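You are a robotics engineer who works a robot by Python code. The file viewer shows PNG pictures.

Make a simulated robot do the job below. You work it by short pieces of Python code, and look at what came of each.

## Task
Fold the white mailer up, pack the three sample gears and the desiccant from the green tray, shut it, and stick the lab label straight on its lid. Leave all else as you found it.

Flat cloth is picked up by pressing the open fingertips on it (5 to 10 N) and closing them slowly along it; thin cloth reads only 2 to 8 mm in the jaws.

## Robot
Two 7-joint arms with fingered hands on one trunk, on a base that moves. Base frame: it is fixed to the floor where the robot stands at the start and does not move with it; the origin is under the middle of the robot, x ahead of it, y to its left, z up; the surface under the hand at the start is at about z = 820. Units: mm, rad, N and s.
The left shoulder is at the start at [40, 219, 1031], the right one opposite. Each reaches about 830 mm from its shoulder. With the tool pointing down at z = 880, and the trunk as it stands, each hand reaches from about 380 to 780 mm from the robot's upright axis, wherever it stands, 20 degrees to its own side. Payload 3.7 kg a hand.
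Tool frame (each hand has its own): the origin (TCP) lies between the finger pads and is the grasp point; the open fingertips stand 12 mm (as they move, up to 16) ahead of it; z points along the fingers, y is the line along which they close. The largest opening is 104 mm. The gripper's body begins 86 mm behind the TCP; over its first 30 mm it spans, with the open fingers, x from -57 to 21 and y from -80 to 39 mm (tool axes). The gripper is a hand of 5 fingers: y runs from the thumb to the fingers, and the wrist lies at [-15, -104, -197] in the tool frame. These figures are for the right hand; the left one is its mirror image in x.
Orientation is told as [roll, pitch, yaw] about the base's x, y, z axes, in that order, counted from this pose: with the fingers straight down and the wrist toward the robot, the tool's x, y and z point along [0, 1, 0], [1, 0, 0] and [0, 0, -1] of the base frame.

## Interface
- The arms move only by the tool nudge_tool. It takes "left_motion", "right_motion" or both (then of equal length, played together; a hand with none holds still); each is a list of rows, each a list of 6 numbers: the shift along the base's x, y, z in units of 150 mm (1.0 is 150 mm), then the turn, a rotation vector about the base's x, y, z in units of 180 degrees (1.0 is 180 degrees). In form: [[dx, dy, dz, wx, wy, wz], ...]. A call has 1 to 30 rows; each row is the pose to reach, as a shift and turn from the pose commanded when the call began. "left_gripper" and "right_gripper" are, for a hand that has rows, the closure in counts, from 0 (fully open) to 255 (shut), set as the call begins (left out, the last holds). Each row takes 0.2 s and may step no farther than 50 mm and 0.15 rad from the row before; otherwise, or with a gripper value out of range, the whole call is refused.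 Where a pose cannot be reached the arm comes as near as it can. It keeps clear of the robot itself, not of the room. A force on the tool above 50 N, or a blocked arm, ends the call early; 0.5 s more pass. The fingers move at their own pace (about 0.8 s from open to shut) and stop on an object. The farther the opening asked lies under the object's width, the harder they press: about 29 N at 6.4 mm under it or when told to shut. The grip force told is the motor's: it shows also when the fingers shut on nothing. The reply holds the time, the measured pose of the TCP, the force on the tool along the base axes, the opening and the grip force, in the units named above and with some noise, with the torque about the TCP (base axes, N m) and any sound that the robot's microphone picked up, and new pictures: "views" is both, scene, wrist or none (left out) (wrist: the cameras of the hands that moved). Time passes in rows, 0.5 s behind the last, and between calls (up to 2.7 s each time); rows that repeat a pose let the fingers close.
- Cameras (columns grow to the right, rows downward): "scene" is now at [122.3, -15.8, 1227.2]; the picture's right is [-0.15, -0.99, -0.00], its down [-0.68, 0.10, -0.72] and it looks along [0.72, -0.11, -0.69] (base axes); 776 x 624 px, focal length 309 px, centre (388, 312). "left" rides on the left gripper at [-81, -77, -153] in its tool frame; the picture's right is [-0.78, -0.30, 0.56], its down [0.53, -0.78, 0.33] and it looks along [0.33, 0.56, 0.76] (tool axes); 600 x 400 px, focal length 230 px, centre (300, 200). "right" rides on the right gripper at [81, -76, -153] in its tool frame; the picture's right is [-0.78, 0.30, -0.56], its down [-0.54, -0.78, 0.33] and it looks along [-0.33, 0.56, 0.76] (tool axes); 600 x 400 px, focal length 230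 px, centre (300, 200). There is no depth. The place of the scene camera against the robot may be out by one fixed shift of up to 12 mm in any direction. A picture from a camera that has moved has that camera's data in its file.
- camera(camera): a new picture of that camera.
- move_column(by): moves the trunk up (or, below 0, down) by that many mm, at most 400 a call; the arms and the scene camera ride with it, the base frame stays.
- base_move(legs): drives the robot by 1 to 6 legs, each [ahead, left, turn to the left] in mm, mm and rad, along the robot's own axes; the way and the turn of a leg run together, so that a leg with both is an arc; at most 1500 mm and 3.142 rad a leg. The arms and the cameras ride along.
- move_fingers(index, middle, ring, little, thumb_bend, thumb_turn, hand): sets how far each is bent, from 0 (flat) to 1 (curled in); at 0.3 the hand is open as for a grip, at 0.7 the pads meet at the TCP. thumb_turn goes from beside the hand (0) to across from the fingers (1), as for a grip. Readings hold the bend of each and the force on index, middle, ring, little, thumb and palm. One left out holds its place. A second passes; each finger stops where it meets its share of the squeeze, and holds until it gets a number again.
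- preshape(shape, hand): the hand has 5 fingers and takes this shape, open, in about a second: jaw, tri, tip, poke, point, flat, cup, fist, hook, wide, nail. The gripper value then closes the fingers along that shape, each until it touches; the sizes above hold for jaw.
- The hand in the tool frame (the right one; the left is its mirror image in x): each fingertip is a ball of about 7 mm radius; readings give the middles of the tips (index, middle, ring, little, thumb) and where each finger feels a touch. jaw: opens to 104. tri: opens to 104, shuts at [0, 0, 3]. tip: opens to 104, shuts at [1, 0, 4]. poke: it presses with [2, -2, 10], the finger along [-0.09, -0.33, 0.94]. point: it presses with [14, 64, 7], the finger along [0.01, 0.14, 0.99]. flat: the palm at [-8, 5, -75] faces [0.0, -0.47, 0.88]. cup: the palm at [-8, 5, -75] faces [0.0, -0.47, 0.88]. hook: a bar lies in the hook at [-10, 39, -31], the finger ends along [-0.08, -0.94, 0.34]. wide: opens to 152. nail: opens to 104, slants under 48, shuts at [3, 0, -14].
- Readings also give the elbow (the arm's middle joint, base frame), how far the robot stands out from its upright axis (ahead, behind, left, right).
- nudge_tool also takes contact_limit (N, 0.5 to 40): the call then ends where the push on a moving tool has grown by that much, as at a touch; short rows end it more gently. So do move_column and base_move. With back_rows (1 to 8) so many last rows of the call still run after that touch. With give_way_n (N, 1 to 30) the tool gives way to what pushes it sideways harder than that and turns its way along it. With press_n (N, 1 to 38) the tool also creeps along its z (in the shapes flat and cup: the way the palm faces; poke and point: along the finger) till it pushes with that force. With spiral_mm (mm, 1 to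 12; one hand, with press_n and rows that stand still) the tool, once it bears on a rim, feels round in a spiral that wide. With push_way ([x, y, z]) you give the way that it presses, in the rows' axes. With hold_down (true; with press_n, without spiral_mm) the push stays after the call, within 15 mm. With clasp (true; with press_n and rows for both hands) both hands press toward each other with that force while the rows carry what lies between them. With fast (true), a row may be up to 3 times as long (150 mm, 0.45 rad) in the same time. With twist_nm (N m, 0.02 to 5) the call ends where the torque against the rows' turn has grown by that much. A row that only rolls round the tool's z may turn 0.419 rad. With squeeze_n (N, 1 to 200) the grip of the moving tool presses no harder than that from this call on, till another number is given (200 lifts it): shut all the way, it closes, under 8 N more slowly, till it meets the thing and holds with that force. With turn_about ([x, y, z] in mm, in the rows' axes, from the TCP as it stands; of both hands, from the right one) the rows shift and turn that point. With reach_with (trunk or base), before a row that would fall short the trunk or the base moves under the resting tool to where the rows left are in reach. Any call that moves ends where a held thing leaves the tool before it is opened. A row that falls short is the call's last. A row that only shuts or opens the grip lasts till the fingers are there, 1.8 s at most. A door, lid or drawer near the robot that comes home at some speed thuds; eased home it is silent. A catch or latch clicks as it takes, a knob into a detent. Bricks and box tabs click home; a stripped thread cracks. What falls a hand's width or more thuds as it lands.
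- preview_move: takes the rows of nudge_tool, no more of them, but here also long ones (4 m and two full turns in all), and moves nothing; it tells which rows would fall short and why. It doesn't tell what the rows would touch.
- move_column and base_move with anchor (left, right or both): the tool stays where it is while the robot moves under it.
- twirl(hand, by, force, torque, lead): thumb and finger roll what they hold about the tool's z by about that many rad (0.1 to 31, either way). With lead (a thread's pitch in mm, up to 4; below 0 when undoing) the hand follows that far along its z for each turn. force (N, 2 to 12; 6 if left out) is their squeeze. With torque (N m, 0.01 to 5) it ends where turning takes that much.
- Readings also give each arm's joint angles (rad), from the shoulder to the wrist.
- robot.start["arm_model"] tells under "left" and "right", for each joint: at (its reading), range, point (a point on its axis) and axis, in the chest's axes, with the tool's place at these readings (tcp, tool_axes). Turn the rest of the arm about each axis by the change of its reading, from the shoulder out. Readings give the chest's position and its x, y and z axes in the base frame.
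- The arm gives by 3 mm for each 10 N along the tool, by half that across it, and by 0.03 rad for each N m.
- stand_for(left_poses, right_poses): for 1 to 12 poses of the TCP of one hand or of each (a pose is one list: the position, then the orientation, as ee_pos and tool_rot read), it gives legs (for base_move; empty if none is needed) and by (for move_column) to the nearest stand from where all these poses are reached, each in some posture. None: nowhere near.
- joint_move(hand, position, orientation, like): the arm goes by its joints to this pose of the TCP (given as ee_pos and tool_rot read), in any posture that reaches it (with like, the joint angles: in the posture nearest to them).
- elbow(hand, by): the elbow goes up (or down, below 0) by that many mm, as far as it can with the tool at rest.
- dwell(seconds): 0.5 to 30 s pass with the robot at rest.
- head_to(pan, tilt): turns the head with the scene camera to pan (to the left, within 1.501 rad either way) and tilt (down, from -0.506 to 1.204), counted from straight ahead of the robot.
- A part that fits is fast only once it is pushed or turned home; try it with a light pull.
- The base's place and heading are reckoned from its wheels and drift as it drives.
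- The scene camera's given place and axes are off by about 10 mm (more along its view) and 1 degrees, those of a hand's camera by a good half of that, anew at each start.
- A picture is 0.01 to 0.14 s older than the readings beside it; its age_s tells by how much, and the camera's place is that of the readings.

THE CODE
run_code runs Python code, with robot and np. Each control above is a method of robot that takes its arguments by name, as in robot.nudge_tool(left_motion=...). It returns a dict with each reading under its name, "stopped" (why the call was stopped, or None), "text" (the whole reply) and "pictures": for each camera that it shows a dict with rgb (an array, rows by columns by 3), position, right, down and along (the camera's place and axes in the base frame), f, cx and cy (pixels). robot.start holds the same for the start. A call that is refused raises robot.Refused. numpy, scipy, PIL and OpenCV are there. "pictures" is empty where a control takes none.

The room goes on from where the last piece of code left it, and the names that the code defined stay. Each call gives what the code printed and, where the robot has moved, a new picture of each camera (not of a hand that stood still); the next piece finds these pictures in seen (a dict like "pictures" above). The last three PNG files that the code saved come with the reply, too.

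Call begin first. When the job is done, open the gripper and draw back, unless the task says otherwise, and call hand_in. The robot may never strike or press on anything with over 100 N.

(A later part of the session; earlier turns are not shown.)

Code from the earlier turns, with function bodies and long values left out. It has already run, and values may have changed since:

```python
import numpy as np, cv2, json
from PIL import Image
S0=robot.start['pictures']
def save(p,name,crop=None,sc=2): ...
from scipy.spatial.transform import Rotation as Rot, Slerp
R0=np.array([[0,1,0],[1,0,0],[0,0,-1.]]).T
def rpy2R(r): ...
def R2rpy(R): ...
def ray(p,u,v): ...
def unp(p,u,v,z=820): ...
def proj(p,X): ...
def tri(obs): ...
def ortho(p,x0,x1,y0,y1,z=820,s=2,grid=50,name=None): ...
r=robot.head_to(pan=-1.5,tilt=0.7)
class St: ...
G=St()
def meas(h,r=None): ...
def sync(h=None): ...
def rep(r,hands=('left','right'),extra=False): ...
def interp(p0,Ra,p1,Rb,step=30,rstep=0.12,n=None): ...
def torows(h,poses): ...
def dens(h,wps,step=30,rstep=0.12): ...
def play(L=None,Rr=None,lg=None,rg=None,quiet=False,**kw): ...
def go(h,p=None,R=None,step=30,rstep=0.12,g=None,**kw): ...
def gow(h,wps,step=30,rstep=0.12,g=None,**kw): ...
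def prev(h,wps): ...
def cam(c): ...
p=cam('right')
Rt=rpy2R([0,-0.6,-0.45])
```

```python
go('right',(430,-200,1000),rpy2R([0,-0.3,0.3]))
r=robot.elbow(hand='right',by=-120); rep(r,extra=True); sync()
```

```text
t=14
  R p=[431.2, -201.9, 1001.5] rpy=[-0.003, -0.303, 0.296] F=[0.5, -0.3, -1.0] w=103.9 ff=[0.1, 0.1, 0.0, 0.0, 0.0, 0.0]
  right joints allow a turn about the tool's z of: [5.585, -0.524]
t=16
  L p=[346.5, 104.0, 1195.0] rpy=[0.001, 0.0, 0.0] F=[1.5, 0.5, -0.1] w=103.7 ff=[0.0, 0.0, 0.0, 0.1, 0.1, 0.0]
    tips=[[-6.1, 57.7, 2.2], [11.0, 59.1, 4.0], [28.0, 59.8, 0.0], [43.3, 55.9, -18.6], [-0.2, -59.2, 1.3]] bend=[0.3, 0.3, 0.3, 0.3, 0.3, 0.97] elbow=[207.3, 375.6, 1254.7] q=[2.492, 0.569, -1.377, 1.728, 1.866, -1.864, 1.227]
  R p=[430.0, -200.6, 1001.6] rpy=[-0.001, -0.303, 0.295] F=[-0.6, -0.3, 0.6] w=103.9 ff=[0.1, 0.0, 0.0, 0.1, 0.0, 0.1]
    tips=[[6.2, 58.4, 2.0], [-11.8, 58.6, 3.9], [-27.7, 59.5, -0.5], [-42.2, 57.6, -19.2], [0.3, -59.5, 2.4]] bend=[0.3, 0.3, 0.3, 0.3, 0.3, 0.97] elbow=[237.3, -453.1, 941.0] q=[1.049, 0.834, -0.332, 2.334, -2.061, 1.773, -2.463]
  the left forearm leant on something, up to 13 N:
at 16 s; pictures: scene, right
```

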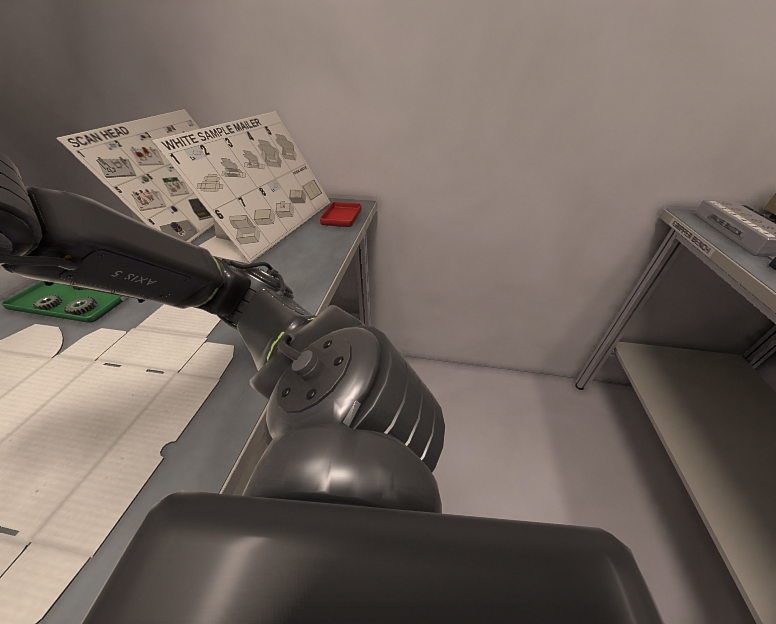

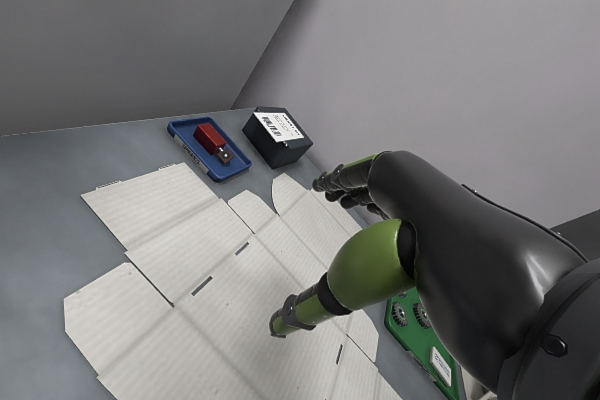

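```python
r=robot.base_move(legs=[[-24,-248,-0.088]]); rep(r); sync(); print(r['robot x, y, heading'],r['stands out'])
r=robot.head_to(pan=-1.0,tilt=0.45); save(r['pictures']['scene'],'a.png',(200,130,600,470),3.5)
```

```text
t=19 STOP: stopped in leg 1: the robot was blocked (the scanner: something stands in an arm's way); the commanded pose is now the measured one
  L p=[344.2, 77.8, 1197.0] rpy=[-0.001, 0.001, -0.005] F=[0.2, 0.8, 0.3] w=103.7 ff=[0.0, 0.0, 0.0, 0.1, 0.1, 0.0]
  R p=[427.5, -225.6, 1000.4] rpy=[-0.001, -0.301, 0.29] F=[0.1, -0.9, 0.5] w=103.9 ff=[0.0, 0.0, 0.0, 0.0, 0.0, 0.0]
  stops so far: 1
  stopped in leg 1: the robot was blocked (the scanner: something stands in an arm's way); the commanded pose is now the measured one
[-4.5, -19.7, -0.005] [502.0, 412.0, 441.0, 528.0]
at 20 s; pictures: scene, right, left, a.png
```

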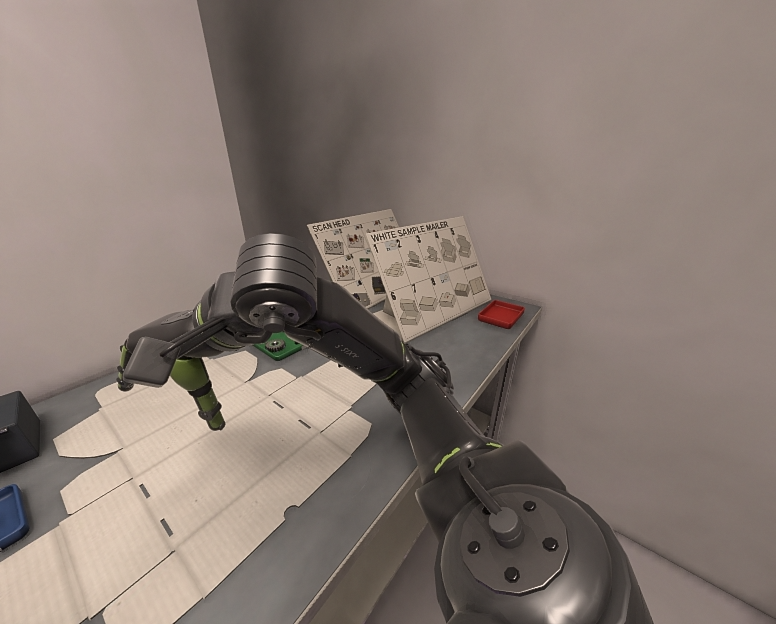

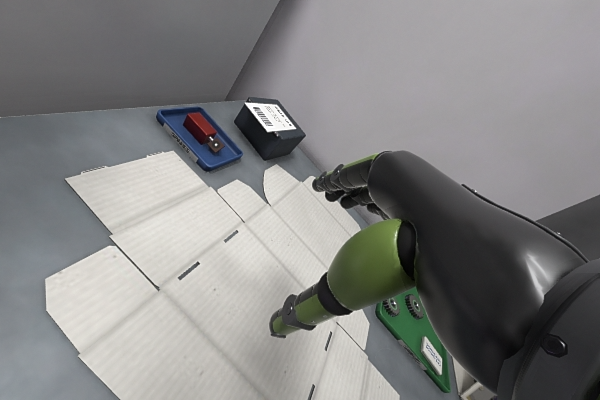

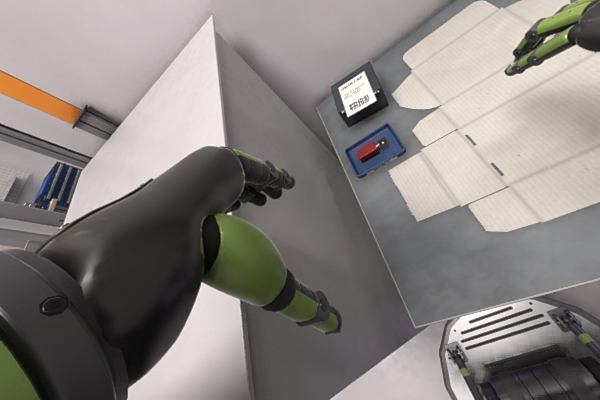

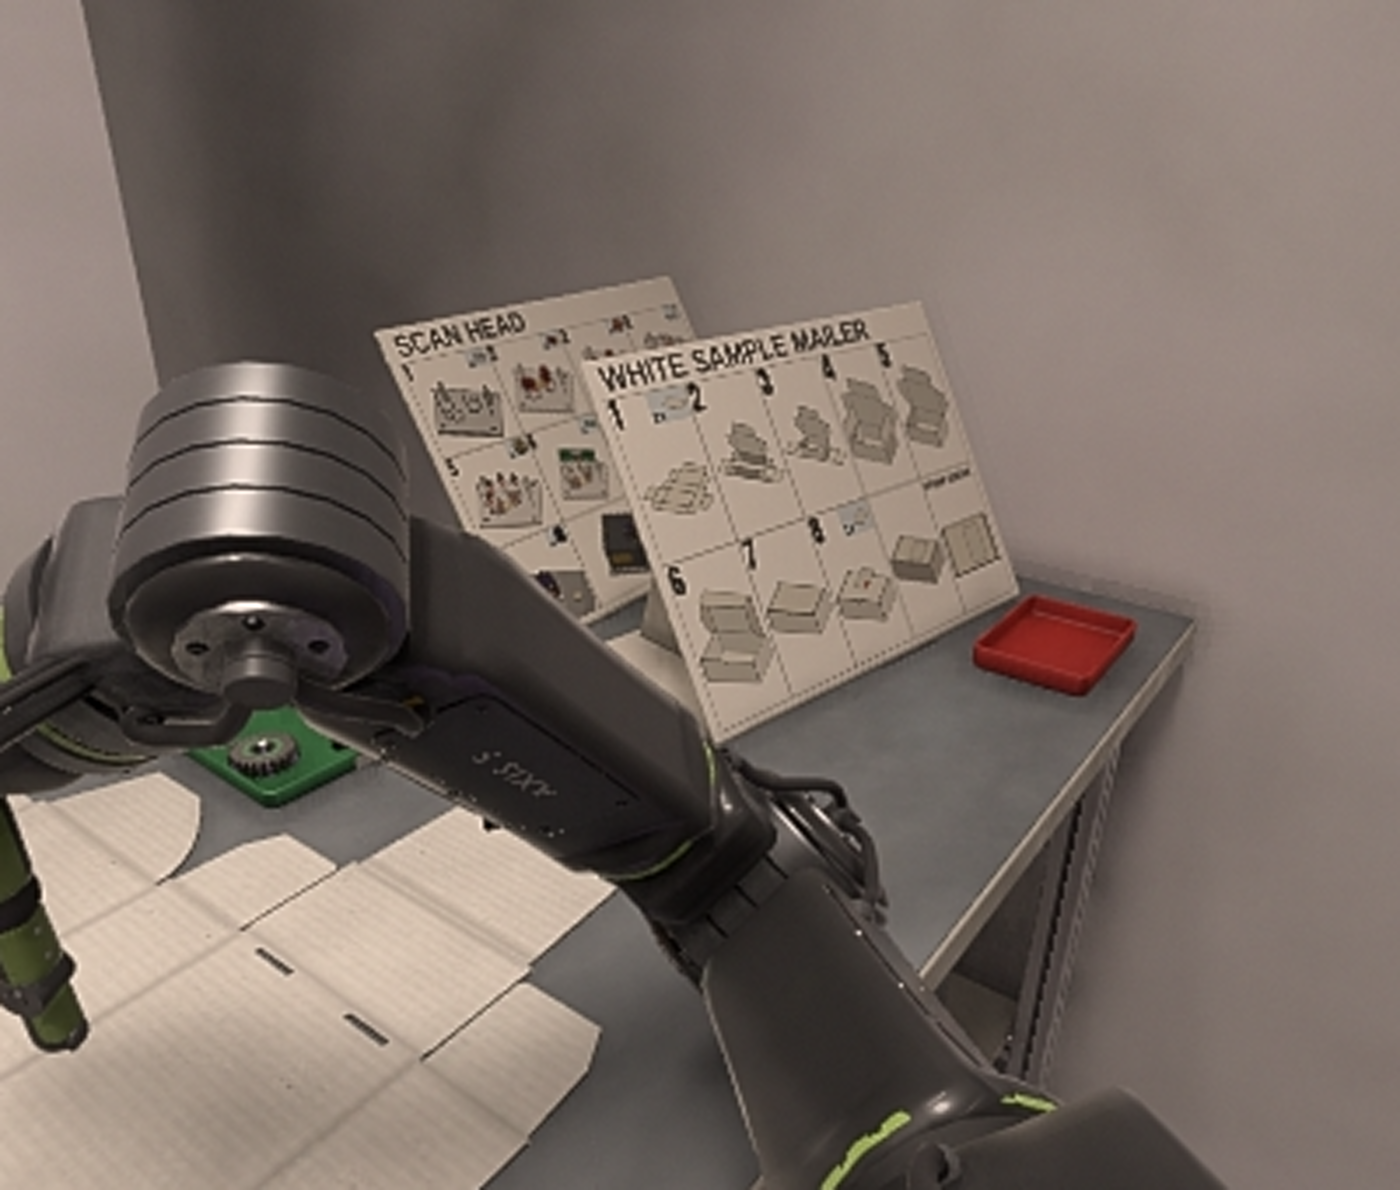

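```python
print(tri([(S0['scene'],257,32),(S0['left'],221,7)]))
print(G.r['text'])
```

```text
(array([ 889.59,   98.09, 1208.86]), [array([ 3. , -0.8]), array([-1.3,  2.7])])
clock: 18.6
left_ee_pos: [344.2, 77.8, 1197.0]
left_tool_rot: [-0.001, 0.001, -0.005]
left_ft_force: [0.2, 0.8, 0.3]
left_torque: [0.01, -0.02, -0.02]
left_width: 103.7
left_grip_force: 0.0
left_shape: jaw
left_bend: [0.3, 0.3, 0.3, 0.3, 0.3, 0.97]
left_finger forces: [0.0, 0.0, 0.0, 0.1, 0.1, 0.0]
left_fingertips: [[-6.1, 57.7, 2.2], [11.0, 59.1, 4.0], [28.0, 59.8, 0.0], [43.3, 55.9, -18.6], [-0.2, -59.2, 1.3]]
left_joint angles: [2.492, 0.569, -1.377, 1.728, 1.866, -1.864, 1.227]
left_elbow: [207.5, 347.6, 1255.1]
right_ee_pos: [427.5, -225.6, 1000.4]
right_tool_rot: [-0.001, -0.301, 0.29]
right_ft_force: [0.1, -0.9, 0.5]
right_torque: [0.04, -0.03, -0.01]
right_width: 103.9
right_grip_force: 0.1
right_shape: jaw
right_bend: [0.3, 0.3, 0.3, 0.3, 0.3, 0.97]
right_finger forces: [0.0, 0.0, 0.0, 0.0, 0.0, 0.0]
right_fingertips: [[6.2, 58.4, 2.0], [-11.8, 58.6, 3.9], [-27.7, 59.5, -0.5], [-42.2, 57.6, -19.2], [0.3, -59.5, 2.4]]
right_joint angles: [1.052, 0.836, -0.337, 2.334, -2.061, 1.773, -2.463]
right_elbow: [233.9, -473.9, 937.2]
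trunk travel left (down, up): [-268.0, 203.0]
robot x, y, heading: [-4.5, -19.7, -0.005]
stands out: [502.0, 412.0, 441.0, 528.0]
chest position: [-1.4, -21.6, 1029.8]
chest axes: [[1.0, -0.0063, -0.0007], [0.0063, 1.0, 0.0006], [0.0007, -0.0006, 1.0]]
head pan, tilt: [-1.499, 0.702]
stops so far: 1
stopped in leg 1: the robot was blocked (the scanner: something stands in an arm's way); the commanded pose is now the measured one
at 20 s; pictures: none, as the robot has not moved
```

```python
def rep(r,hands=('left','right'),extra=False):
    G.r=r
    s='t=%.0f'%r['clock']
    if r['stopped']: s+=' STOP: '+str(r['stopped'])
    for h in hands:
        s+='\n  %s p=%s rpy=%s F=%s w=%s ff=%s'%(h[0].upper(),r[h+'_ee_pos'],r[h+'_tool_rot'],r[h+'_ft_force'],r[h+'_width'],r[h+'_finger forces'])
        if extra: s+='\n    tips=%s bend=%s elbow=%s q=%s'%(r[h+'_fingertips'],r[h+'_bend'],r[h+'_elbow'],r[h+'_joint angles'])
    known=set(robot.start.keys())
    for k in r:
        if k not in known and 'joints allow' not in k and k!='stops so far': s+='\n  * %s: %s'%(k,r[k])
    print(s); return r
r=robot.move_column(by=110); rep(r); sync()
if not r['stopped']:
    r=robot.base_move(legs=[[-20,-228,-0.082]]); rep(r); sync(); print(r['robot x, y, heading'],r['stands out'])
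    r=robot.head_to(pan=-0.9,tilt=0.55); save(r['pictures']['scene'],'a.png',(230,130,630,470),3.5)
```

```text
t=22
  L p=[345.8, 79.3, 1306.0] rpy=[-0.001, 0.003, -0.005] F=[0.2, 1.1, -0.2] w=103.7 ff=[0.1, 0.0, 0.0, 0.1, 0.0, 0.0]
  R p=[427.4, -225.5, 1110.8] rpy=[-0.001, -0.301, 0.289] F=[0.0, 0.0, 0.6] w=103.9 ff=[0.0, 0.0, 0.0, 0.0, 0.0, 0.1]
t=24
  L p=[321.0, -175.7, 1305.6] rpy=[0.001, 0.003, -0.088] F=[0.1, -0.3, 0.1] w=103.7 ff=[0.1, 0.1, 0.0, 0.0, 0.1, 0.0]
  R p=[378.7, -485.0, 1111.0] rpy=[-0.001, -0.302, 0.204] F=[0.3, 0.7, 0.1] w=103.9 ff=[0.1, 0.1, 0.0, 0.0, 0.1, 0.0]
[-31.2, -244.2, -0.094] [503.0, 358.0, 441.0, 529.0]
at 25 s; pictures: scene, right, left, a.png
```

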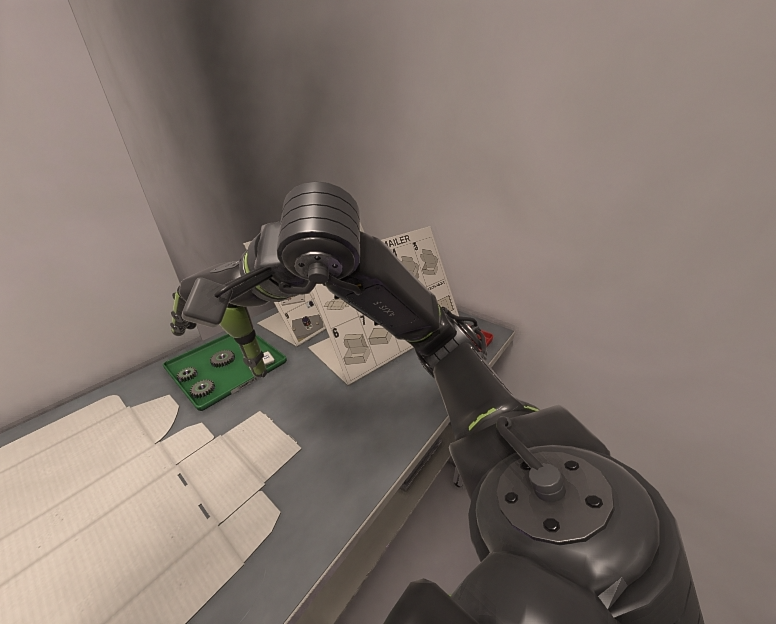

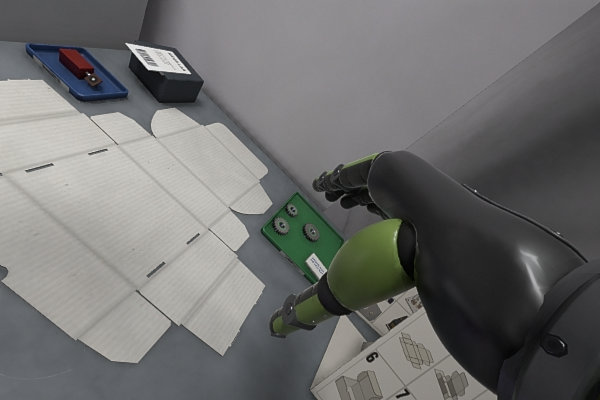

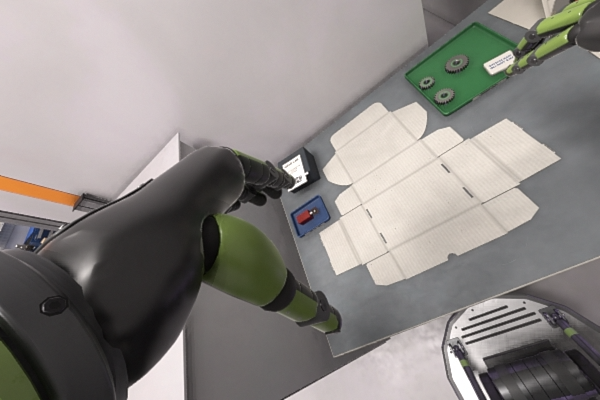

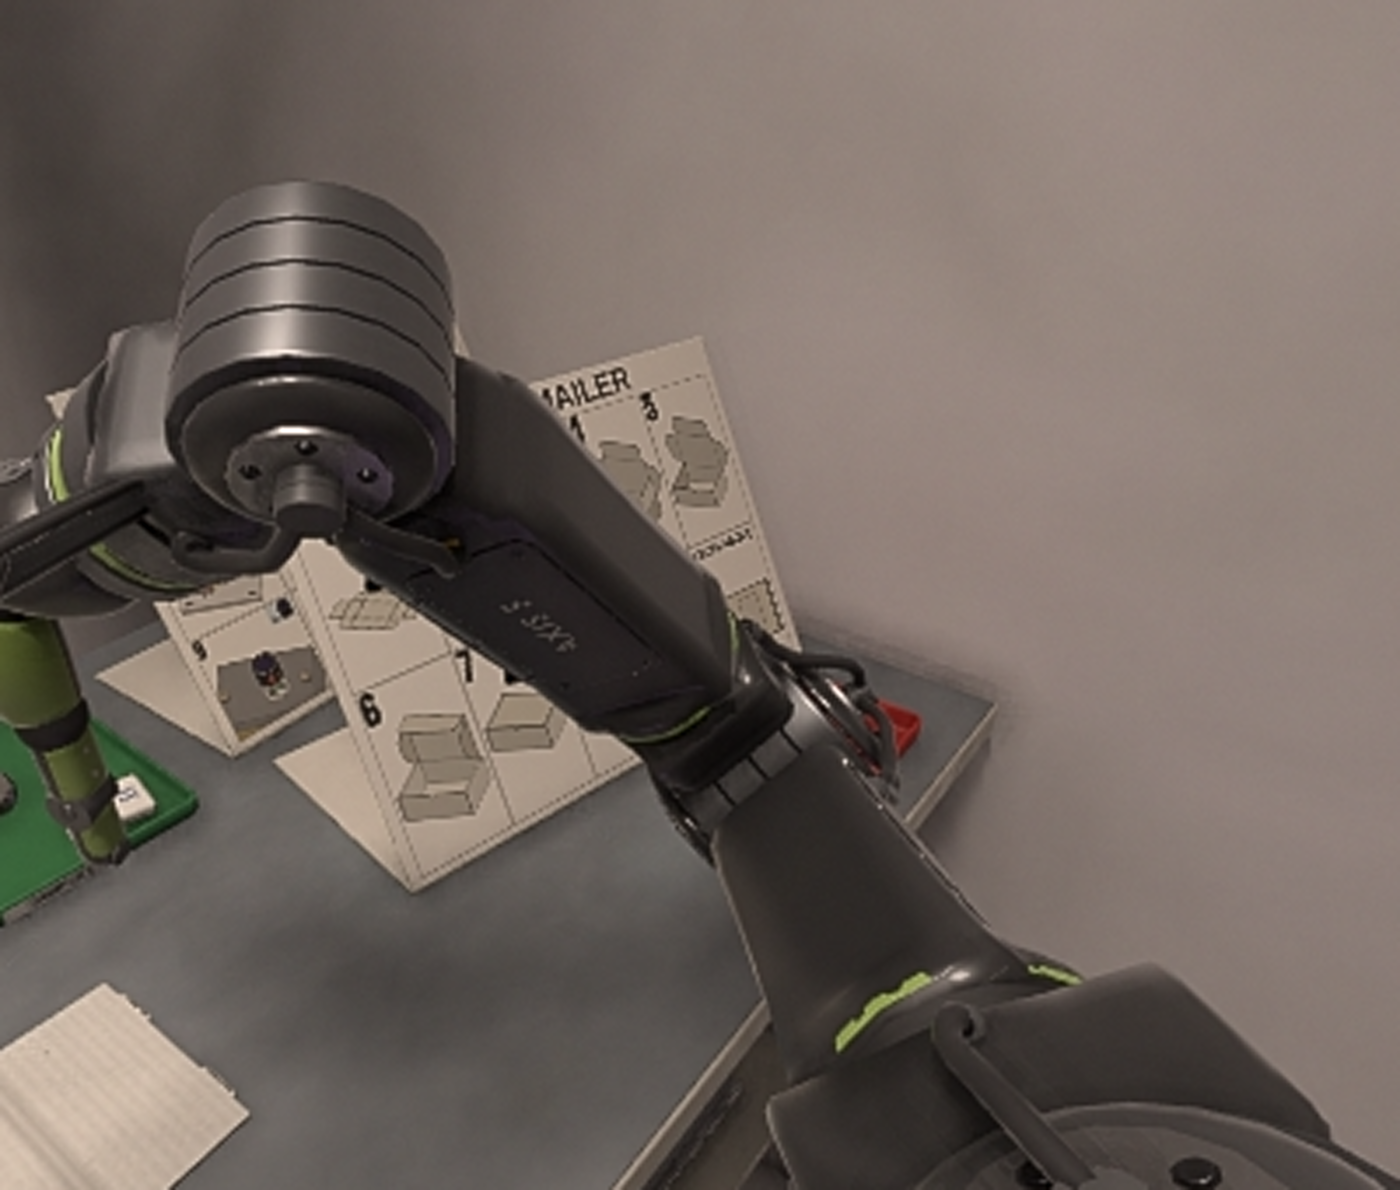

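```python
go('right',(430,-350,980),rpy2R([0,-0.3,0.3]))
print(G.r['right_elbow'])
p=cam('scene'); 
def rect(p,c,W=1400,H=900,name='a.png'):
    M=cv2.getPerspectiveTransform(np.float32(c),np.float32([[0,0],[W,0],[W,H],[0,H]]))
    Image.fromarray(cv2.warpPerspective(np.ascontiguousarray(p['rgb']),M,(W,H),flags=cv2.INTER_CUBIC)).save(name)
save(p,'a.png',(270,200,490,400),6)
```

```text
t=28
  R p=[428.0, -350.9, 980.3] rpy=[0.0, -0.297, 0.295] F=[-0.2, -0.2, -0.3] w=103.9 ff=[0.0, 0.0, 0.1, 0.0, 0.0, 0.0]
[200.0, -646.4, 984.7]
at 28 s; pictures: scene, right, a.png
```

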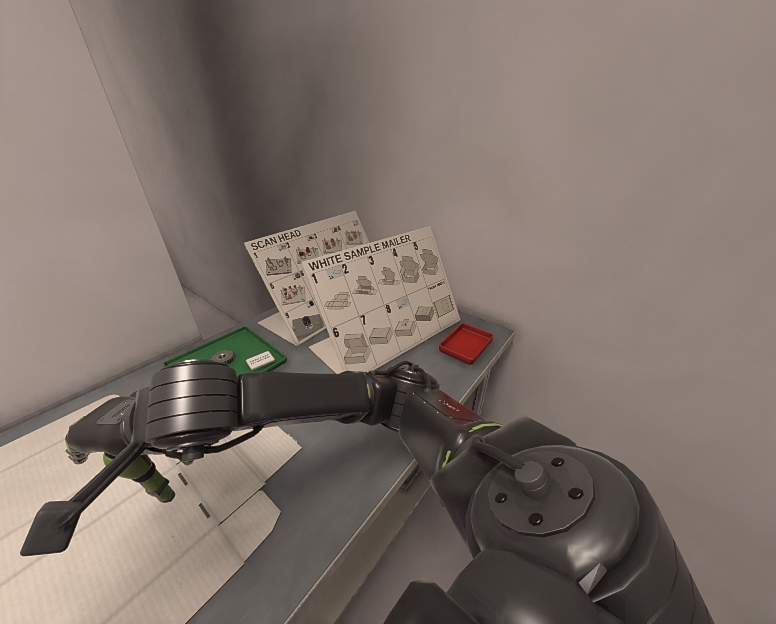

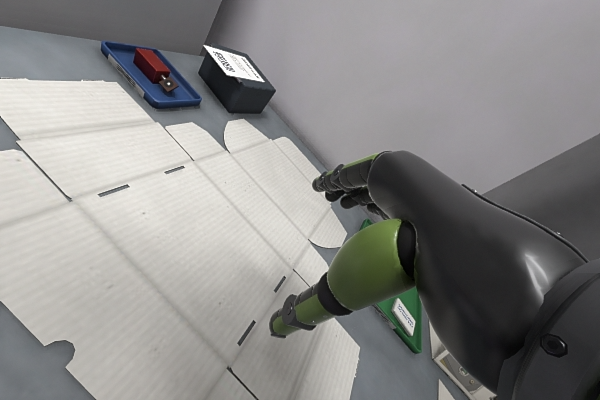

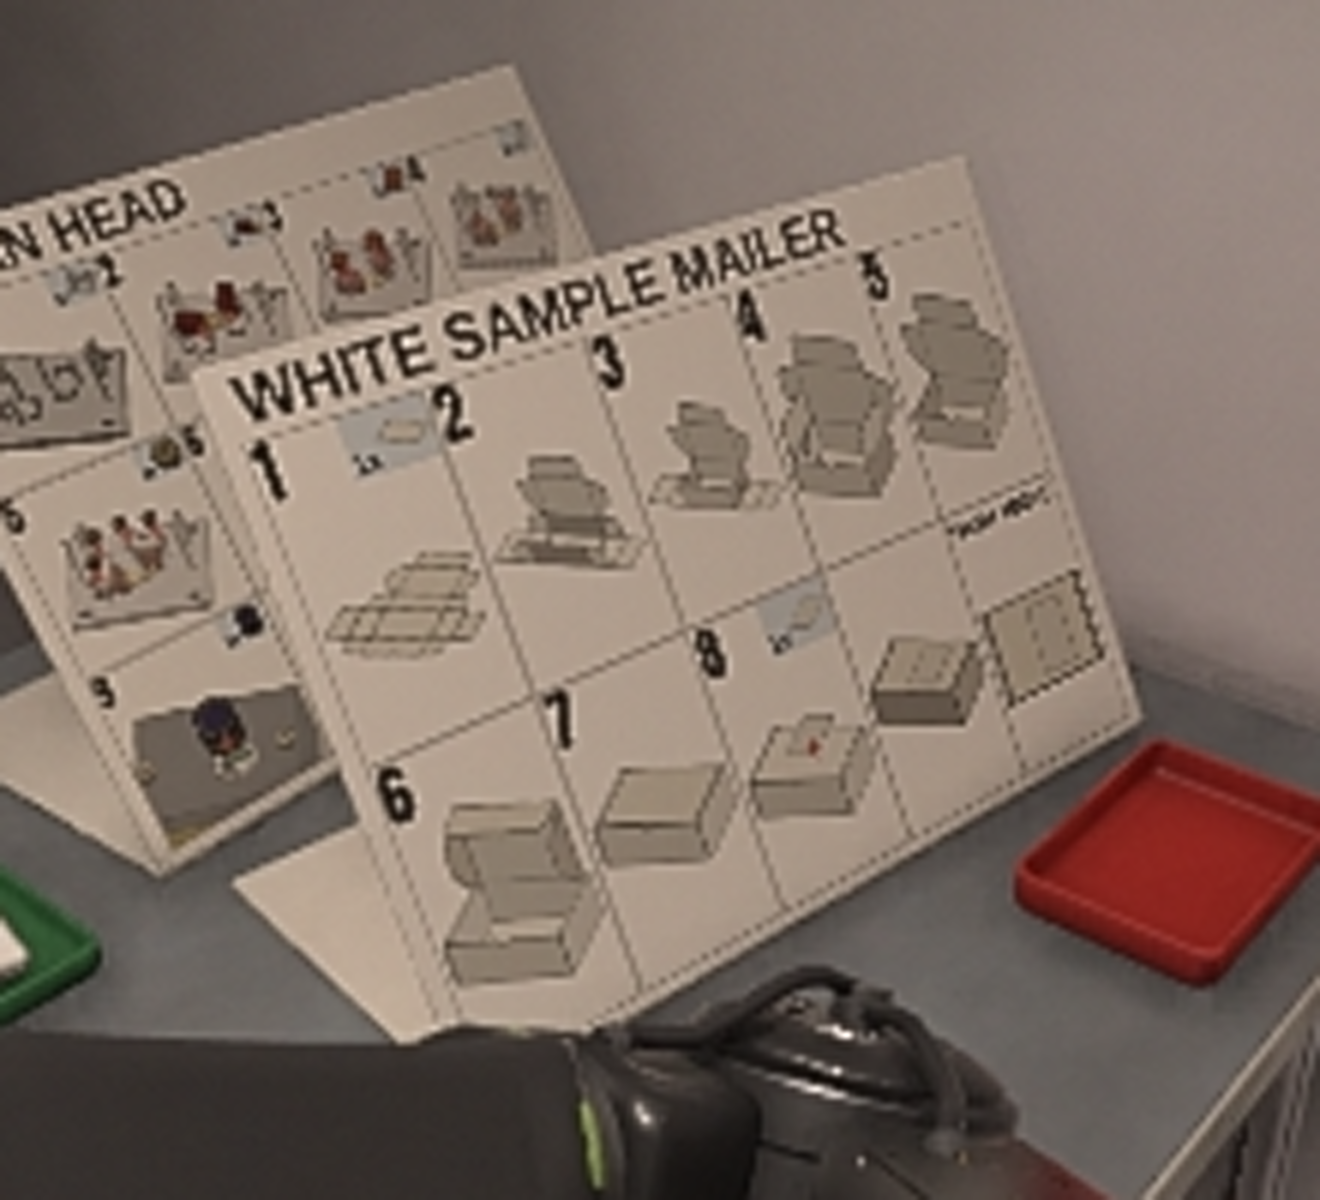

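```python
Rt=rpy2R([0,-0.75,-0.75])
print(Rt@np.array([-0.33,0.56,0.76]), Rt@np.array([81,-76,-153]))
prev('right',[((400,-500,1080),G.cmd['right'][1]),((300,-650,1080),rpy2R([0,-0.5,-0.4])),((220,-850,1050),Rt),((200,-1020,1020),Rt)])
```

```text
[ 0.45 -0.87 -0.17] [-61.78 168.26  60.14]
right hand would fall short: row 2, 3, 4 (row 2: joint 4 at its end (1 is at the shoulder); short by 83.0 mm and 0.349 rad; another posture of the arm reaches the last pose; with reach_with the robot looks for a place from which the rows are in reach)
right fingertips at the last pose, as now bent (base frame): [[235.0, -1046.0, 1057.0], [224.0, -1060.0, 1057.0], [210.0, -1070.0, 1060.0], [190.0, -1071.0, 1073.0], [167.0, -992.0, 978.0]]
at 28 s; pictures: scene
```

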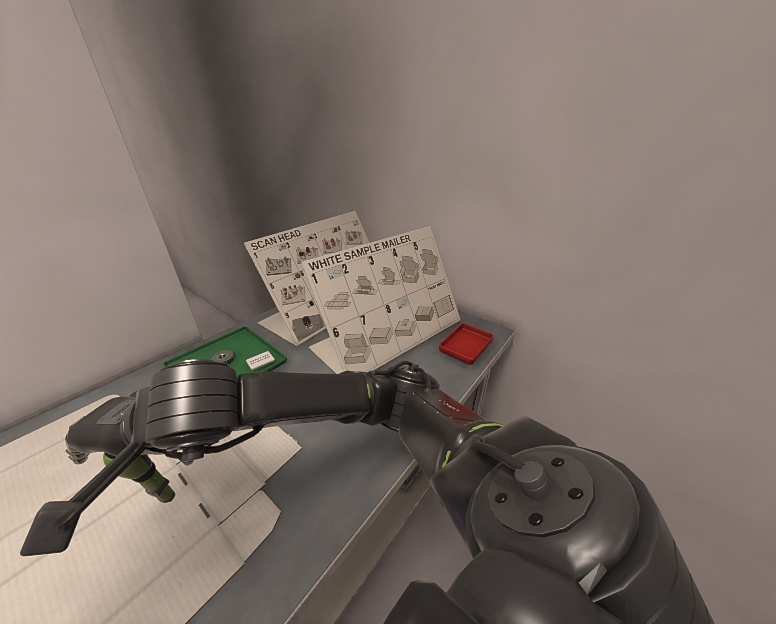

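```python
from scipy.optimize import least_squares
AM=robot.start['arm_model']
def rodr(a,t):
    a=np.asarray(a,float);a=a/np.linalg.norm(a);K=np.array([[0,-a[2],a[1]],[a[2],0,-a[0]],[-a[1],a[0],0]])
    return np.eye(3)+np.sin(t)*K+(1-np.cos(t))*K@K
def chest(r=None):
    r=r or G.r
    return np.array(r['chest position'],float),np.array(r['chest axes'],float)
def fk(h,q,C=None):
    m=AM[h];cp,cR=C if C is not None else chest()
    R=cR.copy();t=cp.copy();pts=[];axs=[]
    for i in range(7):
        P=np.array(m['point'][i]);A=np.array(m['axis'][i])
        pts.append(R@P+t);axs.append(R@A)
        Ri=rodr(A,q[i]-m['at'][i]);t=t+R@(P-Ri@P);R=R@Ri
    return R@np.array(m['tcp'])+t,R@np.array(m['tool_axes']).T,np.array(pts),np.array(axs)
for h in('left','right'):
    p_,R_,pts,_=fk(h,G.r[h+'_joint angles']);print(h,p_,meas(h)[0],R2rpy(R_),G.r[h+'_tool_rot'],pts[3],G.r[h+'_elbow'])
print(chest())
r=robot.head_to(pan=0,tilt=0.95); G.r=r; P1=r['pictures']['scene']
```

```text
left [ 300.32 -110.17 1308.95] [ 321.3 -173.9 1306.6] [-0.   -0.    0.09] [0.001, 0.003, -0.088] [ 136.47  146.5  1364.99] [205.2, 108.4, 1363.0]
right [ 438.28 -263.89  983.31] [ 428.  -350.9  980.3] [ 0.   -0.3   0.48] [0.0, -0.297, 0.295] [ 267.5  -595.36  984.15] [200.0, -646.4, 984.7]
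(array([ -31.3, -244.3, 1139.9]), array([[ 1.  , -0.09, -0.  ],
       [ 0.09,  1.  ,  0.  ],
       [ 0.  , -0.  ,  1.  ]]))
at 29 s; pictures: scene
```

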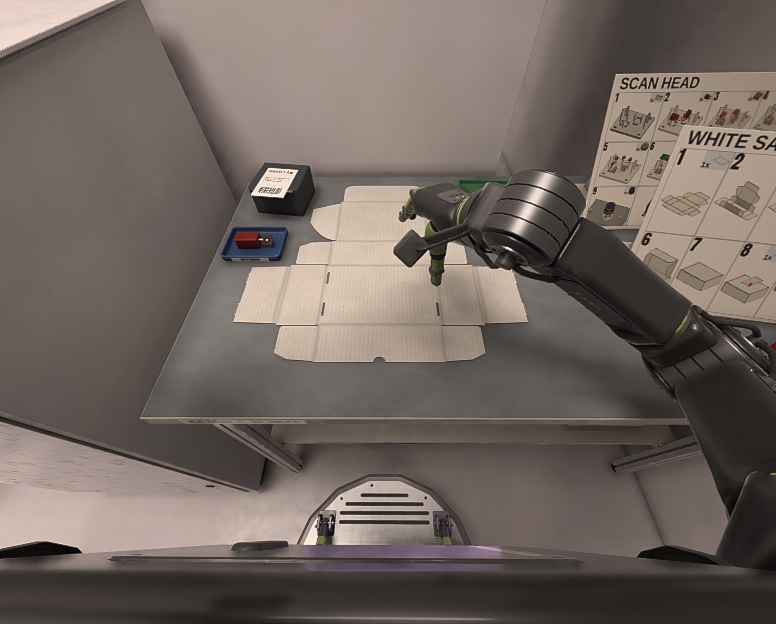

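```python
def chest(r=None):
    r=r or G.r
    return np.array(r['chest position'],float),np.array(r['chest axes'],float).T
for h in('left','right'):
    p_,R_,pts,_=fk(h,G.r[h+'_joint angles']);print(h,p_,meas(h)[0],R2rpy(R_),G.r[h+'_tool_rot'],pts[3],G.r[h+'_elbow'])
print('cab floor corner',unp(P1,262,490,0))
print('table',unp(P1,141,417),unp(P1,690,419),unp(P1,250,177),unp(P1,500,178))
print('slots',[unp(P1,*a) for a in [(328,277),(323,309),(438,309)]])
print('board top',tri([(P1,683,126),(p,302,261)]),tri([(P1,616,73),(p,245,241)]))
print('board top',tri([(P1,683,126),(S0['scene'],683,126)]) if 0 else '')
Pb=robot.head_to(pan=0.6,tilt=0.6)['pictures']['scene']
```

```text
left [ 319.22 -172.14 1307.87] [ 321.2 -173.9 1306.6] [-0.    0.   -0.09] [0.001, 0.003, -0.088] [ 204.5   109.82 1364.44] [205.2, 108.4, 1363.0]
right [ 426.51 -348.16  981.84] [ 427.9 -350.9  980.3] [ 0.  -0.3  0.3] [0.0, -0.297, 0.295] [ 199.02 -643.38  983.34] [200.0, -646.4, 984.7]
cab floor corner [250.08 198.79   0.  ]
table [263.59 123.24 820.  ] [ 180.12 -747.01  820.  ] [945.89  64.3  820.  ] [ 874.6  -652.27  820.  ]
slots [array([ 536.89, -167.72,  820.  ]), array([ 451.77, -159.54,  820.  ]), array([ 430.66, -388.26,  820.  ])]
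board top (array([ 574.  , -785.27, 1086.8 ]), [array([ 0.2, -2.1]), array([0.8, 1.1])]) (array([ 833.98, -817.3 , 1077.76]), [array([-0. , -0.5]), array([0.2, 0.3])])
board top
at 31 s; pictures: scene
```

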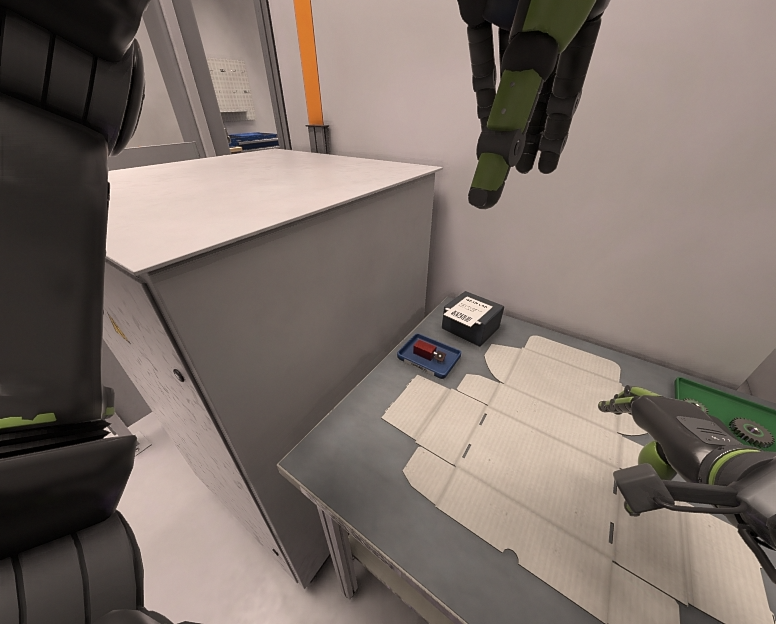

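```python
print(unp(Pb,135,274,1205),unp(Pb,442,167,1205))
# work frame: origin under base-panel centre, u ahead, v left, w up from table
TH=-0.087; O=np.array([478.,-283.,820.])
def Rz(t): return Rot.from_euler('z',t).as_matrix()
def W(u,v,w): return O+Rz(TH)@np.array([u,v,w],float)
def toW(p): return (np.asarray(p,float)-O)@Rz(TH)
print('cab',toW(unp(Pb,135,274,1205)),toW(unp(Pb,442,167,1205)),'board',toW([574,-785,1087]),toW([413,-763,820]),'table',toW([263,123,820]),toW([946,64,820]),'chest',toW(chest()[0]))
def ikstep(h,q,p,R,C,iters=30,elb=None):
    rng=np.array(AM[h]['range']);q=np.array(q,float)
    for it in range(iters):
        p_,R_,pts,axs=fk(h,q,C)
        e=np.r_[(p-p_)/300,Rot.from_matrix(R@R_.T).as_rotvec()]
        if np.linalg.norm(e)<1e-3:break
        J=np.vstack([np.cross(axs,p_-pts).T/300,axs.T])
        act=np.ones(7)
        for k in range(3):
            Ja=J*act
            dq=Ja.T@np.linalg.solve(Ja@Ja.T+1e-3*np.eye(6),e)
            bad=((q+dq>rng[:,1]-0.03)&(dq>0))|((q+dq<rng[:,0]+0.03)&(dq<0))
            if not bad.any():break
            act[bad]=0
        s=min(1,0.3/max(1e-9,abs(dq).max()))
        q=np.clip(q+s*dq,rng[:,0]+0.02,rng[:,1]-0.02)
    p_,R_,pts,axs=fk(h,q,C)
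    return q,np.linalg.norm(p-p_),np.linalg.norm(Rot.from_matrix(R@R_.T).as_rotvec()),pts
def simpath(h,wps,q=None,C=None,verbose=True):
    C=C or chest();q=np.array(G.r[h+'_joint angles']) if q is None else q
    p,R=fk(h,q,C)[:2]
    for w in wps:
        worst=0
        for a,b in interp(p,R,np.array(w[0],float),w[1],30,0.12):
            q,e1,e2,pts=ikstep(h,q,a,b,C);worst=max(worst,e1+100*e2)
        p,R=np.array(w[0],float),w[1]
        if verbose:print(' err %.0f q=%s elbow=%s wrist=%s'%(worst,q,toW(pts[3]).round(),toW(pts[5]).round()))
    return q
def OR(roll=0,pitch=0,yaw=0):
    # degrees; roll about u, pitch about v (neg = fingers forward), yaw about vertical; in work frame
    return Rz(TH)@Rot.from_euler('xyz',[roll,pitch,yaw],degrees=True).as_matrix()@R0
simpath('left',[(W(-50,120,330),OR(0,-10,-20)),(W(0,120,150),OR(0,-10,-30))])
```

```text
[ 207.49  174.35 1205.  ] [ 939.31  118.69 1205.  ]
cab [-309.22  432.12  385.  ] [424.66 440.26 385.  ] board [ 139.26 -491.76  267.  ] [ -23.05 -483.83    0.  ] table [-249.46  385.78    0.  ] [436.08 386.35   0.  ] chest [-510.83   -5.81  319.9 ]
 err 0 q=[ 2.06  0.87 -1.49  2.05  1.43 -1.3   0.91] elbow=[-278.  443.  424.] wrist=[-174.  181.  506.]
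 err 0 q=[ 1.67  0.92 -1.68  2.01  1.07 -0.87  0.79] elbow=[-263.  453.  339.] wrist=[-111.  202.  326.]
at 31 s; pictures: none, as the robot has not moved
```

```python
def clear(h,pts):
    # min clearance of upper arm / forearm capsules (r=60/50) to cabinet, table, board
    out=1e9
    for a,b,rad in((pts[1],pts[3],62),(pts[3],pts[5],55)):
        for t in np.linspace(0,1,8):
            x=toW(a+(b-a)*t)
            for lo,hi in(([-312,428,-900],[440,1200,390]),([-252,-1000,-60],[440,390,0]),([-25,-900,0],[400,-484,270]),([440,-1000,-900],[900,1000,2000])):
                d=np.linalg.norm(np.maximum(0,np.maximum(np.array(lo)-x,x-np.array(hi))))-rad
                out=min(out,d)
    return out
def allsol(h,p,R,C,n=14,seed=0):
    rs=np.random.RandomState(seed);rng=np.array(AM[h]['range']);S=[]
    for i in range(n):
        q0=rng[:,0]+(rng[:,1]-rng[:,0])*rs.uniform(0.15,0.85,7)
        q,e1,e2,pts=ikstep(h,q0,p,R,C,60)
        if e1<2 and e2<0.01:S.append((q,pts))
    return S
for cu,cv,cw in((-511,-6,320),(-530,-90,320),(-560,-90,350)):
    C=(W(cu,cv,cw),Rz(TH))
    print('---',cu,cv,cw)
    for h,pp,o in(('left',(0,50,10),(0,0,-30)),('left',(0,290,10),(0,0,0)),('left',(0,290,10),(0,0,-80)),('left',(-160,0,10),(0,0,-10)),('right',(0,-290,10),(0,0,80)),('right',(-160,0,10),(0,0,10)),('right',(250,-200,10),(0,0,45))):
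        S=allsol(h,W(*pp),OR(*o),C)
        print(h,pp,o,[(tuple(toW(s[1][3]).round().astype(int).tolist()),int(clear(h,s[1]))) for s in S][:6])
```

```text
--- -511 -6 320
left (0, 50, 10) (0, 0, -30) [((-202, 374, 277), -8), ((-329, 135, 48), 27), ((-272, 308, 92), 32), ((-247, 350, 143), 15), ((-237, 362, 167), 4)]
left (0, 290, 10) (0, 0, 0) [((-306, 154, 57), 16), ((-341, 479, 206), -55), ((-347, 466, 173), -54), ((-344, 473, 189), -55)]
left (0, 290, 10) (0, 0, -80) [((-293, 429, 171), -62), ((-285, 382, 126), -22), ((-292, 420, 159), -53)]
left (-160, 0, 10) (0, 0, -10) [((-177, 310, 254), 55), ((-245, 313, 122), 52), ((-446, 147, 11), 93), ((-238, 316, 132), 50), ((-216, 320, 166), 46)]
right (0, -290, 10) (0, 0, 80) [((-285, -389, 123), 33), ((-291, -427, 157), 31)]
right (-160, 0, 10) (0, 0, 10) [((-170, -306, 265), 152), ((-458, -135, 16), 101), ((-232, -316, 134), 71), ((-184, -316, 222), 152)]
right (250, -200, 10) (0, 0, 45) []
--- -530 -90 320
left (0, 50, 10) (0, 0, -30) [((-242, 327, 334), 39), ((-328, 54, 58), 34), ((-328, 143, 48), 26), ((-295, 309, 147), 56), ((-298, 302, 137), 63)]
left (0, 290, 10) (0, 0, 0) [((-364, 419, 285), -25), ((-383, 390, 173), 4), ((-257, 73, 113), 51), ((-376, 412, 232), -14), ((-278, 101, 87), 28), ((-383, 394, 182), 0)]
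left (0, 290, 10) (0, 0, -80) [((-288, 329, 180), -22), ((-287, 369, 279), -22)]
left (-160, 0, 10) (0, 0, -10) [((-252, 324, 242), 41), ((-319, 307, 121), 58)]
right (0, -290, 10) (0, 0, 80) [((-278, -491, 170), 21), ((-280, -423, 112), 31), ((-276, -504, 192), 20)]
right (-160, 0, 10) (0, 0, 10) [((-174, -288, 324), 152), ((-399, -220, 30), 79), ((-401, -219, 29), 80), ((-197, -319, 201), 138)]
right (250, -200, 10) (0, 0, 45) []
--- -560 -90 350
left (0, 50, 10) (0, 0, -30) [((-244, 279, 390), 87), ((-349, 84, 87), 64), ((-349, 111, 84), 62), ((-315, 291, 170), 75), ((-316, 290, 168), 76)]
left (0, 290, 10) (0, 0, 0) [((-363, 402, 306), -12), ((-289, 87, 138), 68), ((-379, 397, 253), -2), ((-338, 169, 94), 65), ((-389, 375, 197), 18), ((-386, 387, 222), 7)]
left (0, 290, 10) (0, 0, -80) [((-257, 248, 219), -22)]
left (-160, 0, 10) (0, 0, -10) [((-504, 47, 44), 122), ((-353, 304, 145), 68)]
right (0, -290, 10) (0, 0, 80) [((-289, -463, 198), 26), ((-292, -409, 155), 33), ((-279, -487, 247), 22)]
right (-160, 0, 10) (0, 0, 10) [((-204, -292, 334), 152), ((-397, -250, 64), 94), ((-464, -187, 63), 118), ((-232, -325, 219), 152), ((-240, -326, 204), 142)]
right (250, -200, 10) (0, 0, 45) []
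at 31 s; pictures: none, as the robot has not moved
```

```python
go('right',W(-60,-220,200),OR(0,-15,20))
r=robot.base_move(legs=[[-15,-70,0.0]]); rep(r); sync(); print(r['robot x, y, heading'],toW(chest()[0]))
simpath('left',[(W(-80,60,330),OR(0,-10,-20)),(W(-60,80,150),OR(0,-10,-30))])
```

```text
t=33
  R p=[395.8, -497.2, 1019.4] rpy=[-0.006, -0.265, 0.268] F=[-0.4, 0.7, 0.5] w=103.9 ff=[0.0, 0.1, 0.0, 0.0, 0.0, 0.0]
t=35
  L p=[299.2, -244.9, 1305.5] rpy=[0.003, 0.003, -0.088] F=[-0.7, -0.2, 0.3] w=103.7 ff=[0.1, 0.1, 0.1, 0.0, 0.0, 0.1]
  R p=[374.7, -567.3, 1018.2] rpy=[0.0, -0.26, 0.265] F=[-0.8, -0.5, -0.6] w=103.9 ff=[0.0, 0.0, 0.0, 0.1, 0.1, 0.1]
[-55.0, -317.2, -0.094] [-525.56  -79.77  322.  ]
 err 0 q=[ 2.06  0.94 -1.47  2.11  1.45 -1.31  0.91] elbow=[-306.  383.  422.] wrist=[-204.  121.  506.]
 err 0 q=[ 1.67  1.1  -1.68  2.19  1.06 -0.87  0.78] elbow=[-323.  412.  338.] wrist=[-171.  162.  326.]
at 35 s; pictures: scene, right, left
```

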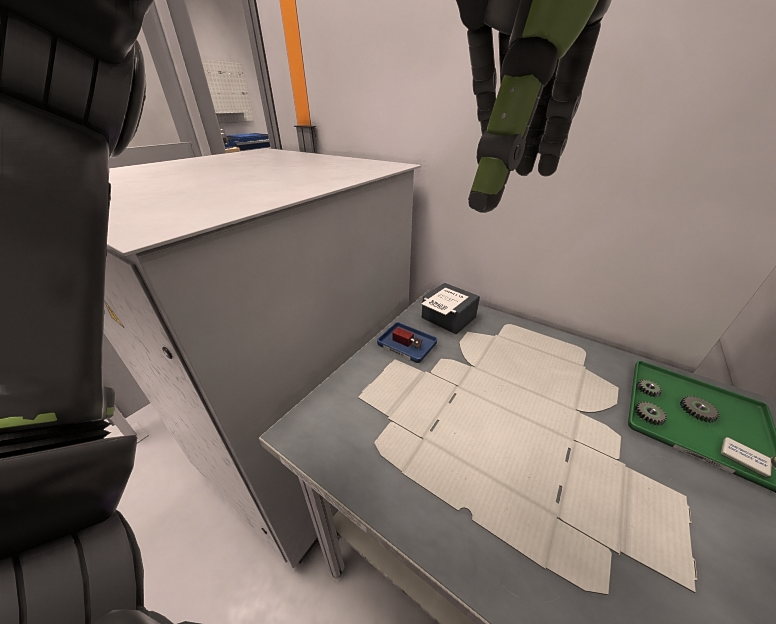

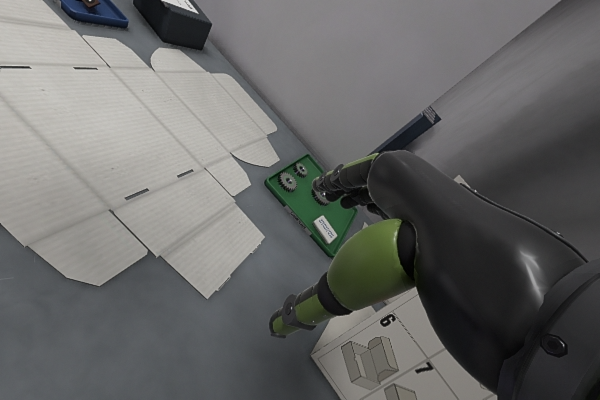

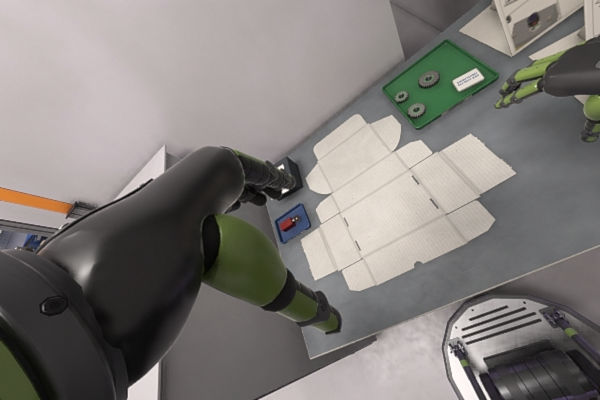

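```python
def status(hs=('left','right')):
    for h in hs:
        q=G.r[h+'_joint angles'];pts=fk(h,q)[2]
        p,R=meas(h)
        print(h,'tcp',toW(p).round(1),'rpy',np.degrees(R2rpy(Rz(-TH)@R)).round(1),'elbow',toW(G.r[h+'_elbow']).round(),'wrist',toW(pts[5]).round(),'clr %.0f'%clear(h,pts),'q',np.round(q,2))
simpath('left',[(W(0,-30,400),OR(0,-10,-20)),(W(20,-30,250),OR(0,-10,-25)),(W(0,-30,170),OR(0,-10,-25))])
go('left',W(0,-30,400),OR(0,-10,-20)); status()
```

```text
err 0 q=[ 2.11  0.52 -1.48  1.59  1.48 -1.33  0.81] elbow=[-242.  279.  472.] wrist=[-124.   31.  576.]
 err 0 q=[ 1.86  0.61 -1.61  1.79  1.22 -1.07  0.89] elbow=[-225.  305.  399.] wrist=[-98.  42. 426.]
 err 0 q=[ 1.73  0.65 -1.69  1.93  0.99 -1.01  1.06] elbow=[-224.  315.  363.] wrist=[-118.   42.  346.]
t=37
  L p=[474.4, -311.0, 1219.7] rpy=[0.0, -0.173, -0.437] F=[-0.1, 0.2, -0.2] w=103.8 ff=[0.0, 0.1, 0.1, 0.0, 0.0, 0.0]
left tcp [ -1.2 -28.2 399.7] rpy [ -0.   -9.9 -20.1] elbow [-245.  284.  474.] wrist [-127.   34.  576.] clr 107 q [ 2.14  0.52 -1.5   1.6   1.5  -1.31  0.81]
right tcp [ -78.5 -290.3  198.4] rpy [ -0.1 -14.9  20.2] elbow [-363. -570.  216.] wrist [-216. -358.  362.] clr 179 q [ 0.78  1.05 -0.46  2.32 -2.13  1.36 -2.53]
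at 37 s; pictures: scene, left
```

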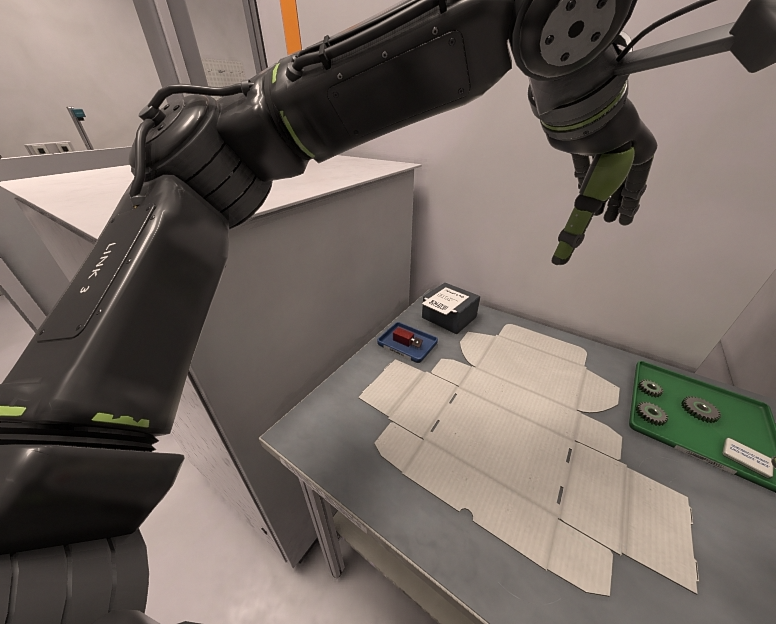

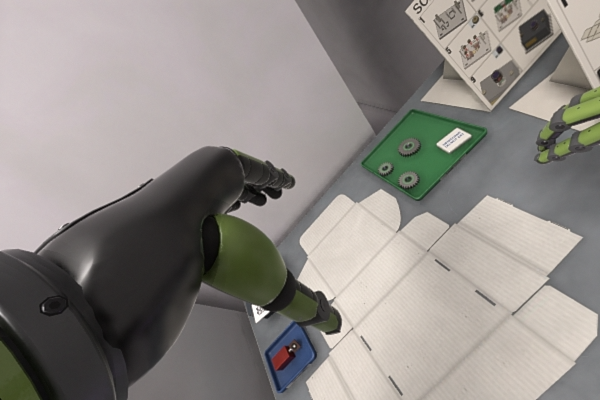

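```python
CAL=[]
def snap(c):
    r=robot.camera(camera=c);p=r['pictures'][c];p['cam']=c
    if c!='scene': p['tool']=meas(c,r if c+'_ee_pos' in r else None)
    return p
CAL.append(snap('left'));CAL.append(snap('right'))
go('left',W(20,-30,250),OR(0,-10,-25));go('left',W(0,-10,170),OR(0,-10,-25)); status(['left'])
r=robot.elbow(hand='left',by=-200);rep(r);sync();status(['left'])
CAL.append(snap('left'))
r=robot.head_to(pan=0.12,tilt=0.9);G.r=r
```

```text
t=39
  L p=[494.2, -313.7, 1072.6] rpy=[-0.006, -0.177, -0.524] F=[-0.5, 0.4, 0.5] w=103.8 ff=[0.1, 0.0, 0.0, 0.0, 0.0, 0.0]
t=40
  L p=[474.9, -290.4, 992.6] rpy=[-0.006, -0.179, -0.524] F=[-0.3, -0.5, 0.1] w=103.8 ff=[0.0, 0.0, 0.0, 0.0, 0.0, 0.0]
left tcp [ -2.4  -7.6 172.6] rpy [ -0.3 -10.3 -25. ] elbow [-238.  332.  367.] wrist [-122.   65.  349.] clr 32 q [ 1.76  0.72 -1.71  1.96  1.02 -0.98  1.04]
t=42
  L p=[475.0, -290.9, 993.1] rpy=[-0.009, -0.176, -0.522] F=[0.1, 0.0, -0.1] w=103.8 ff=[0.0, 0.0, 0.0, 0.0, 0.0, 0.1]
  R p=[374.4, -565.6, 1018.5] rpy=[0.001, -0.26, 0.265] F=[-0.4, -0.1, 0.1] w=103.9 ff=[0.0, 0.0, 0.0, 0.0, 0.1, 0.0]
left tcp [ -2.3  -8.1 173.1] rpy [ -0.5 -10.1 -24.9] elbow [-239.  262.  167.] wrist [-121.   64.  350.] clr 103 q [ 0.96  0.44 -0.69  1.96  0.7  -1.57  0.52]
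at 43 s; pictures: scene, left
```

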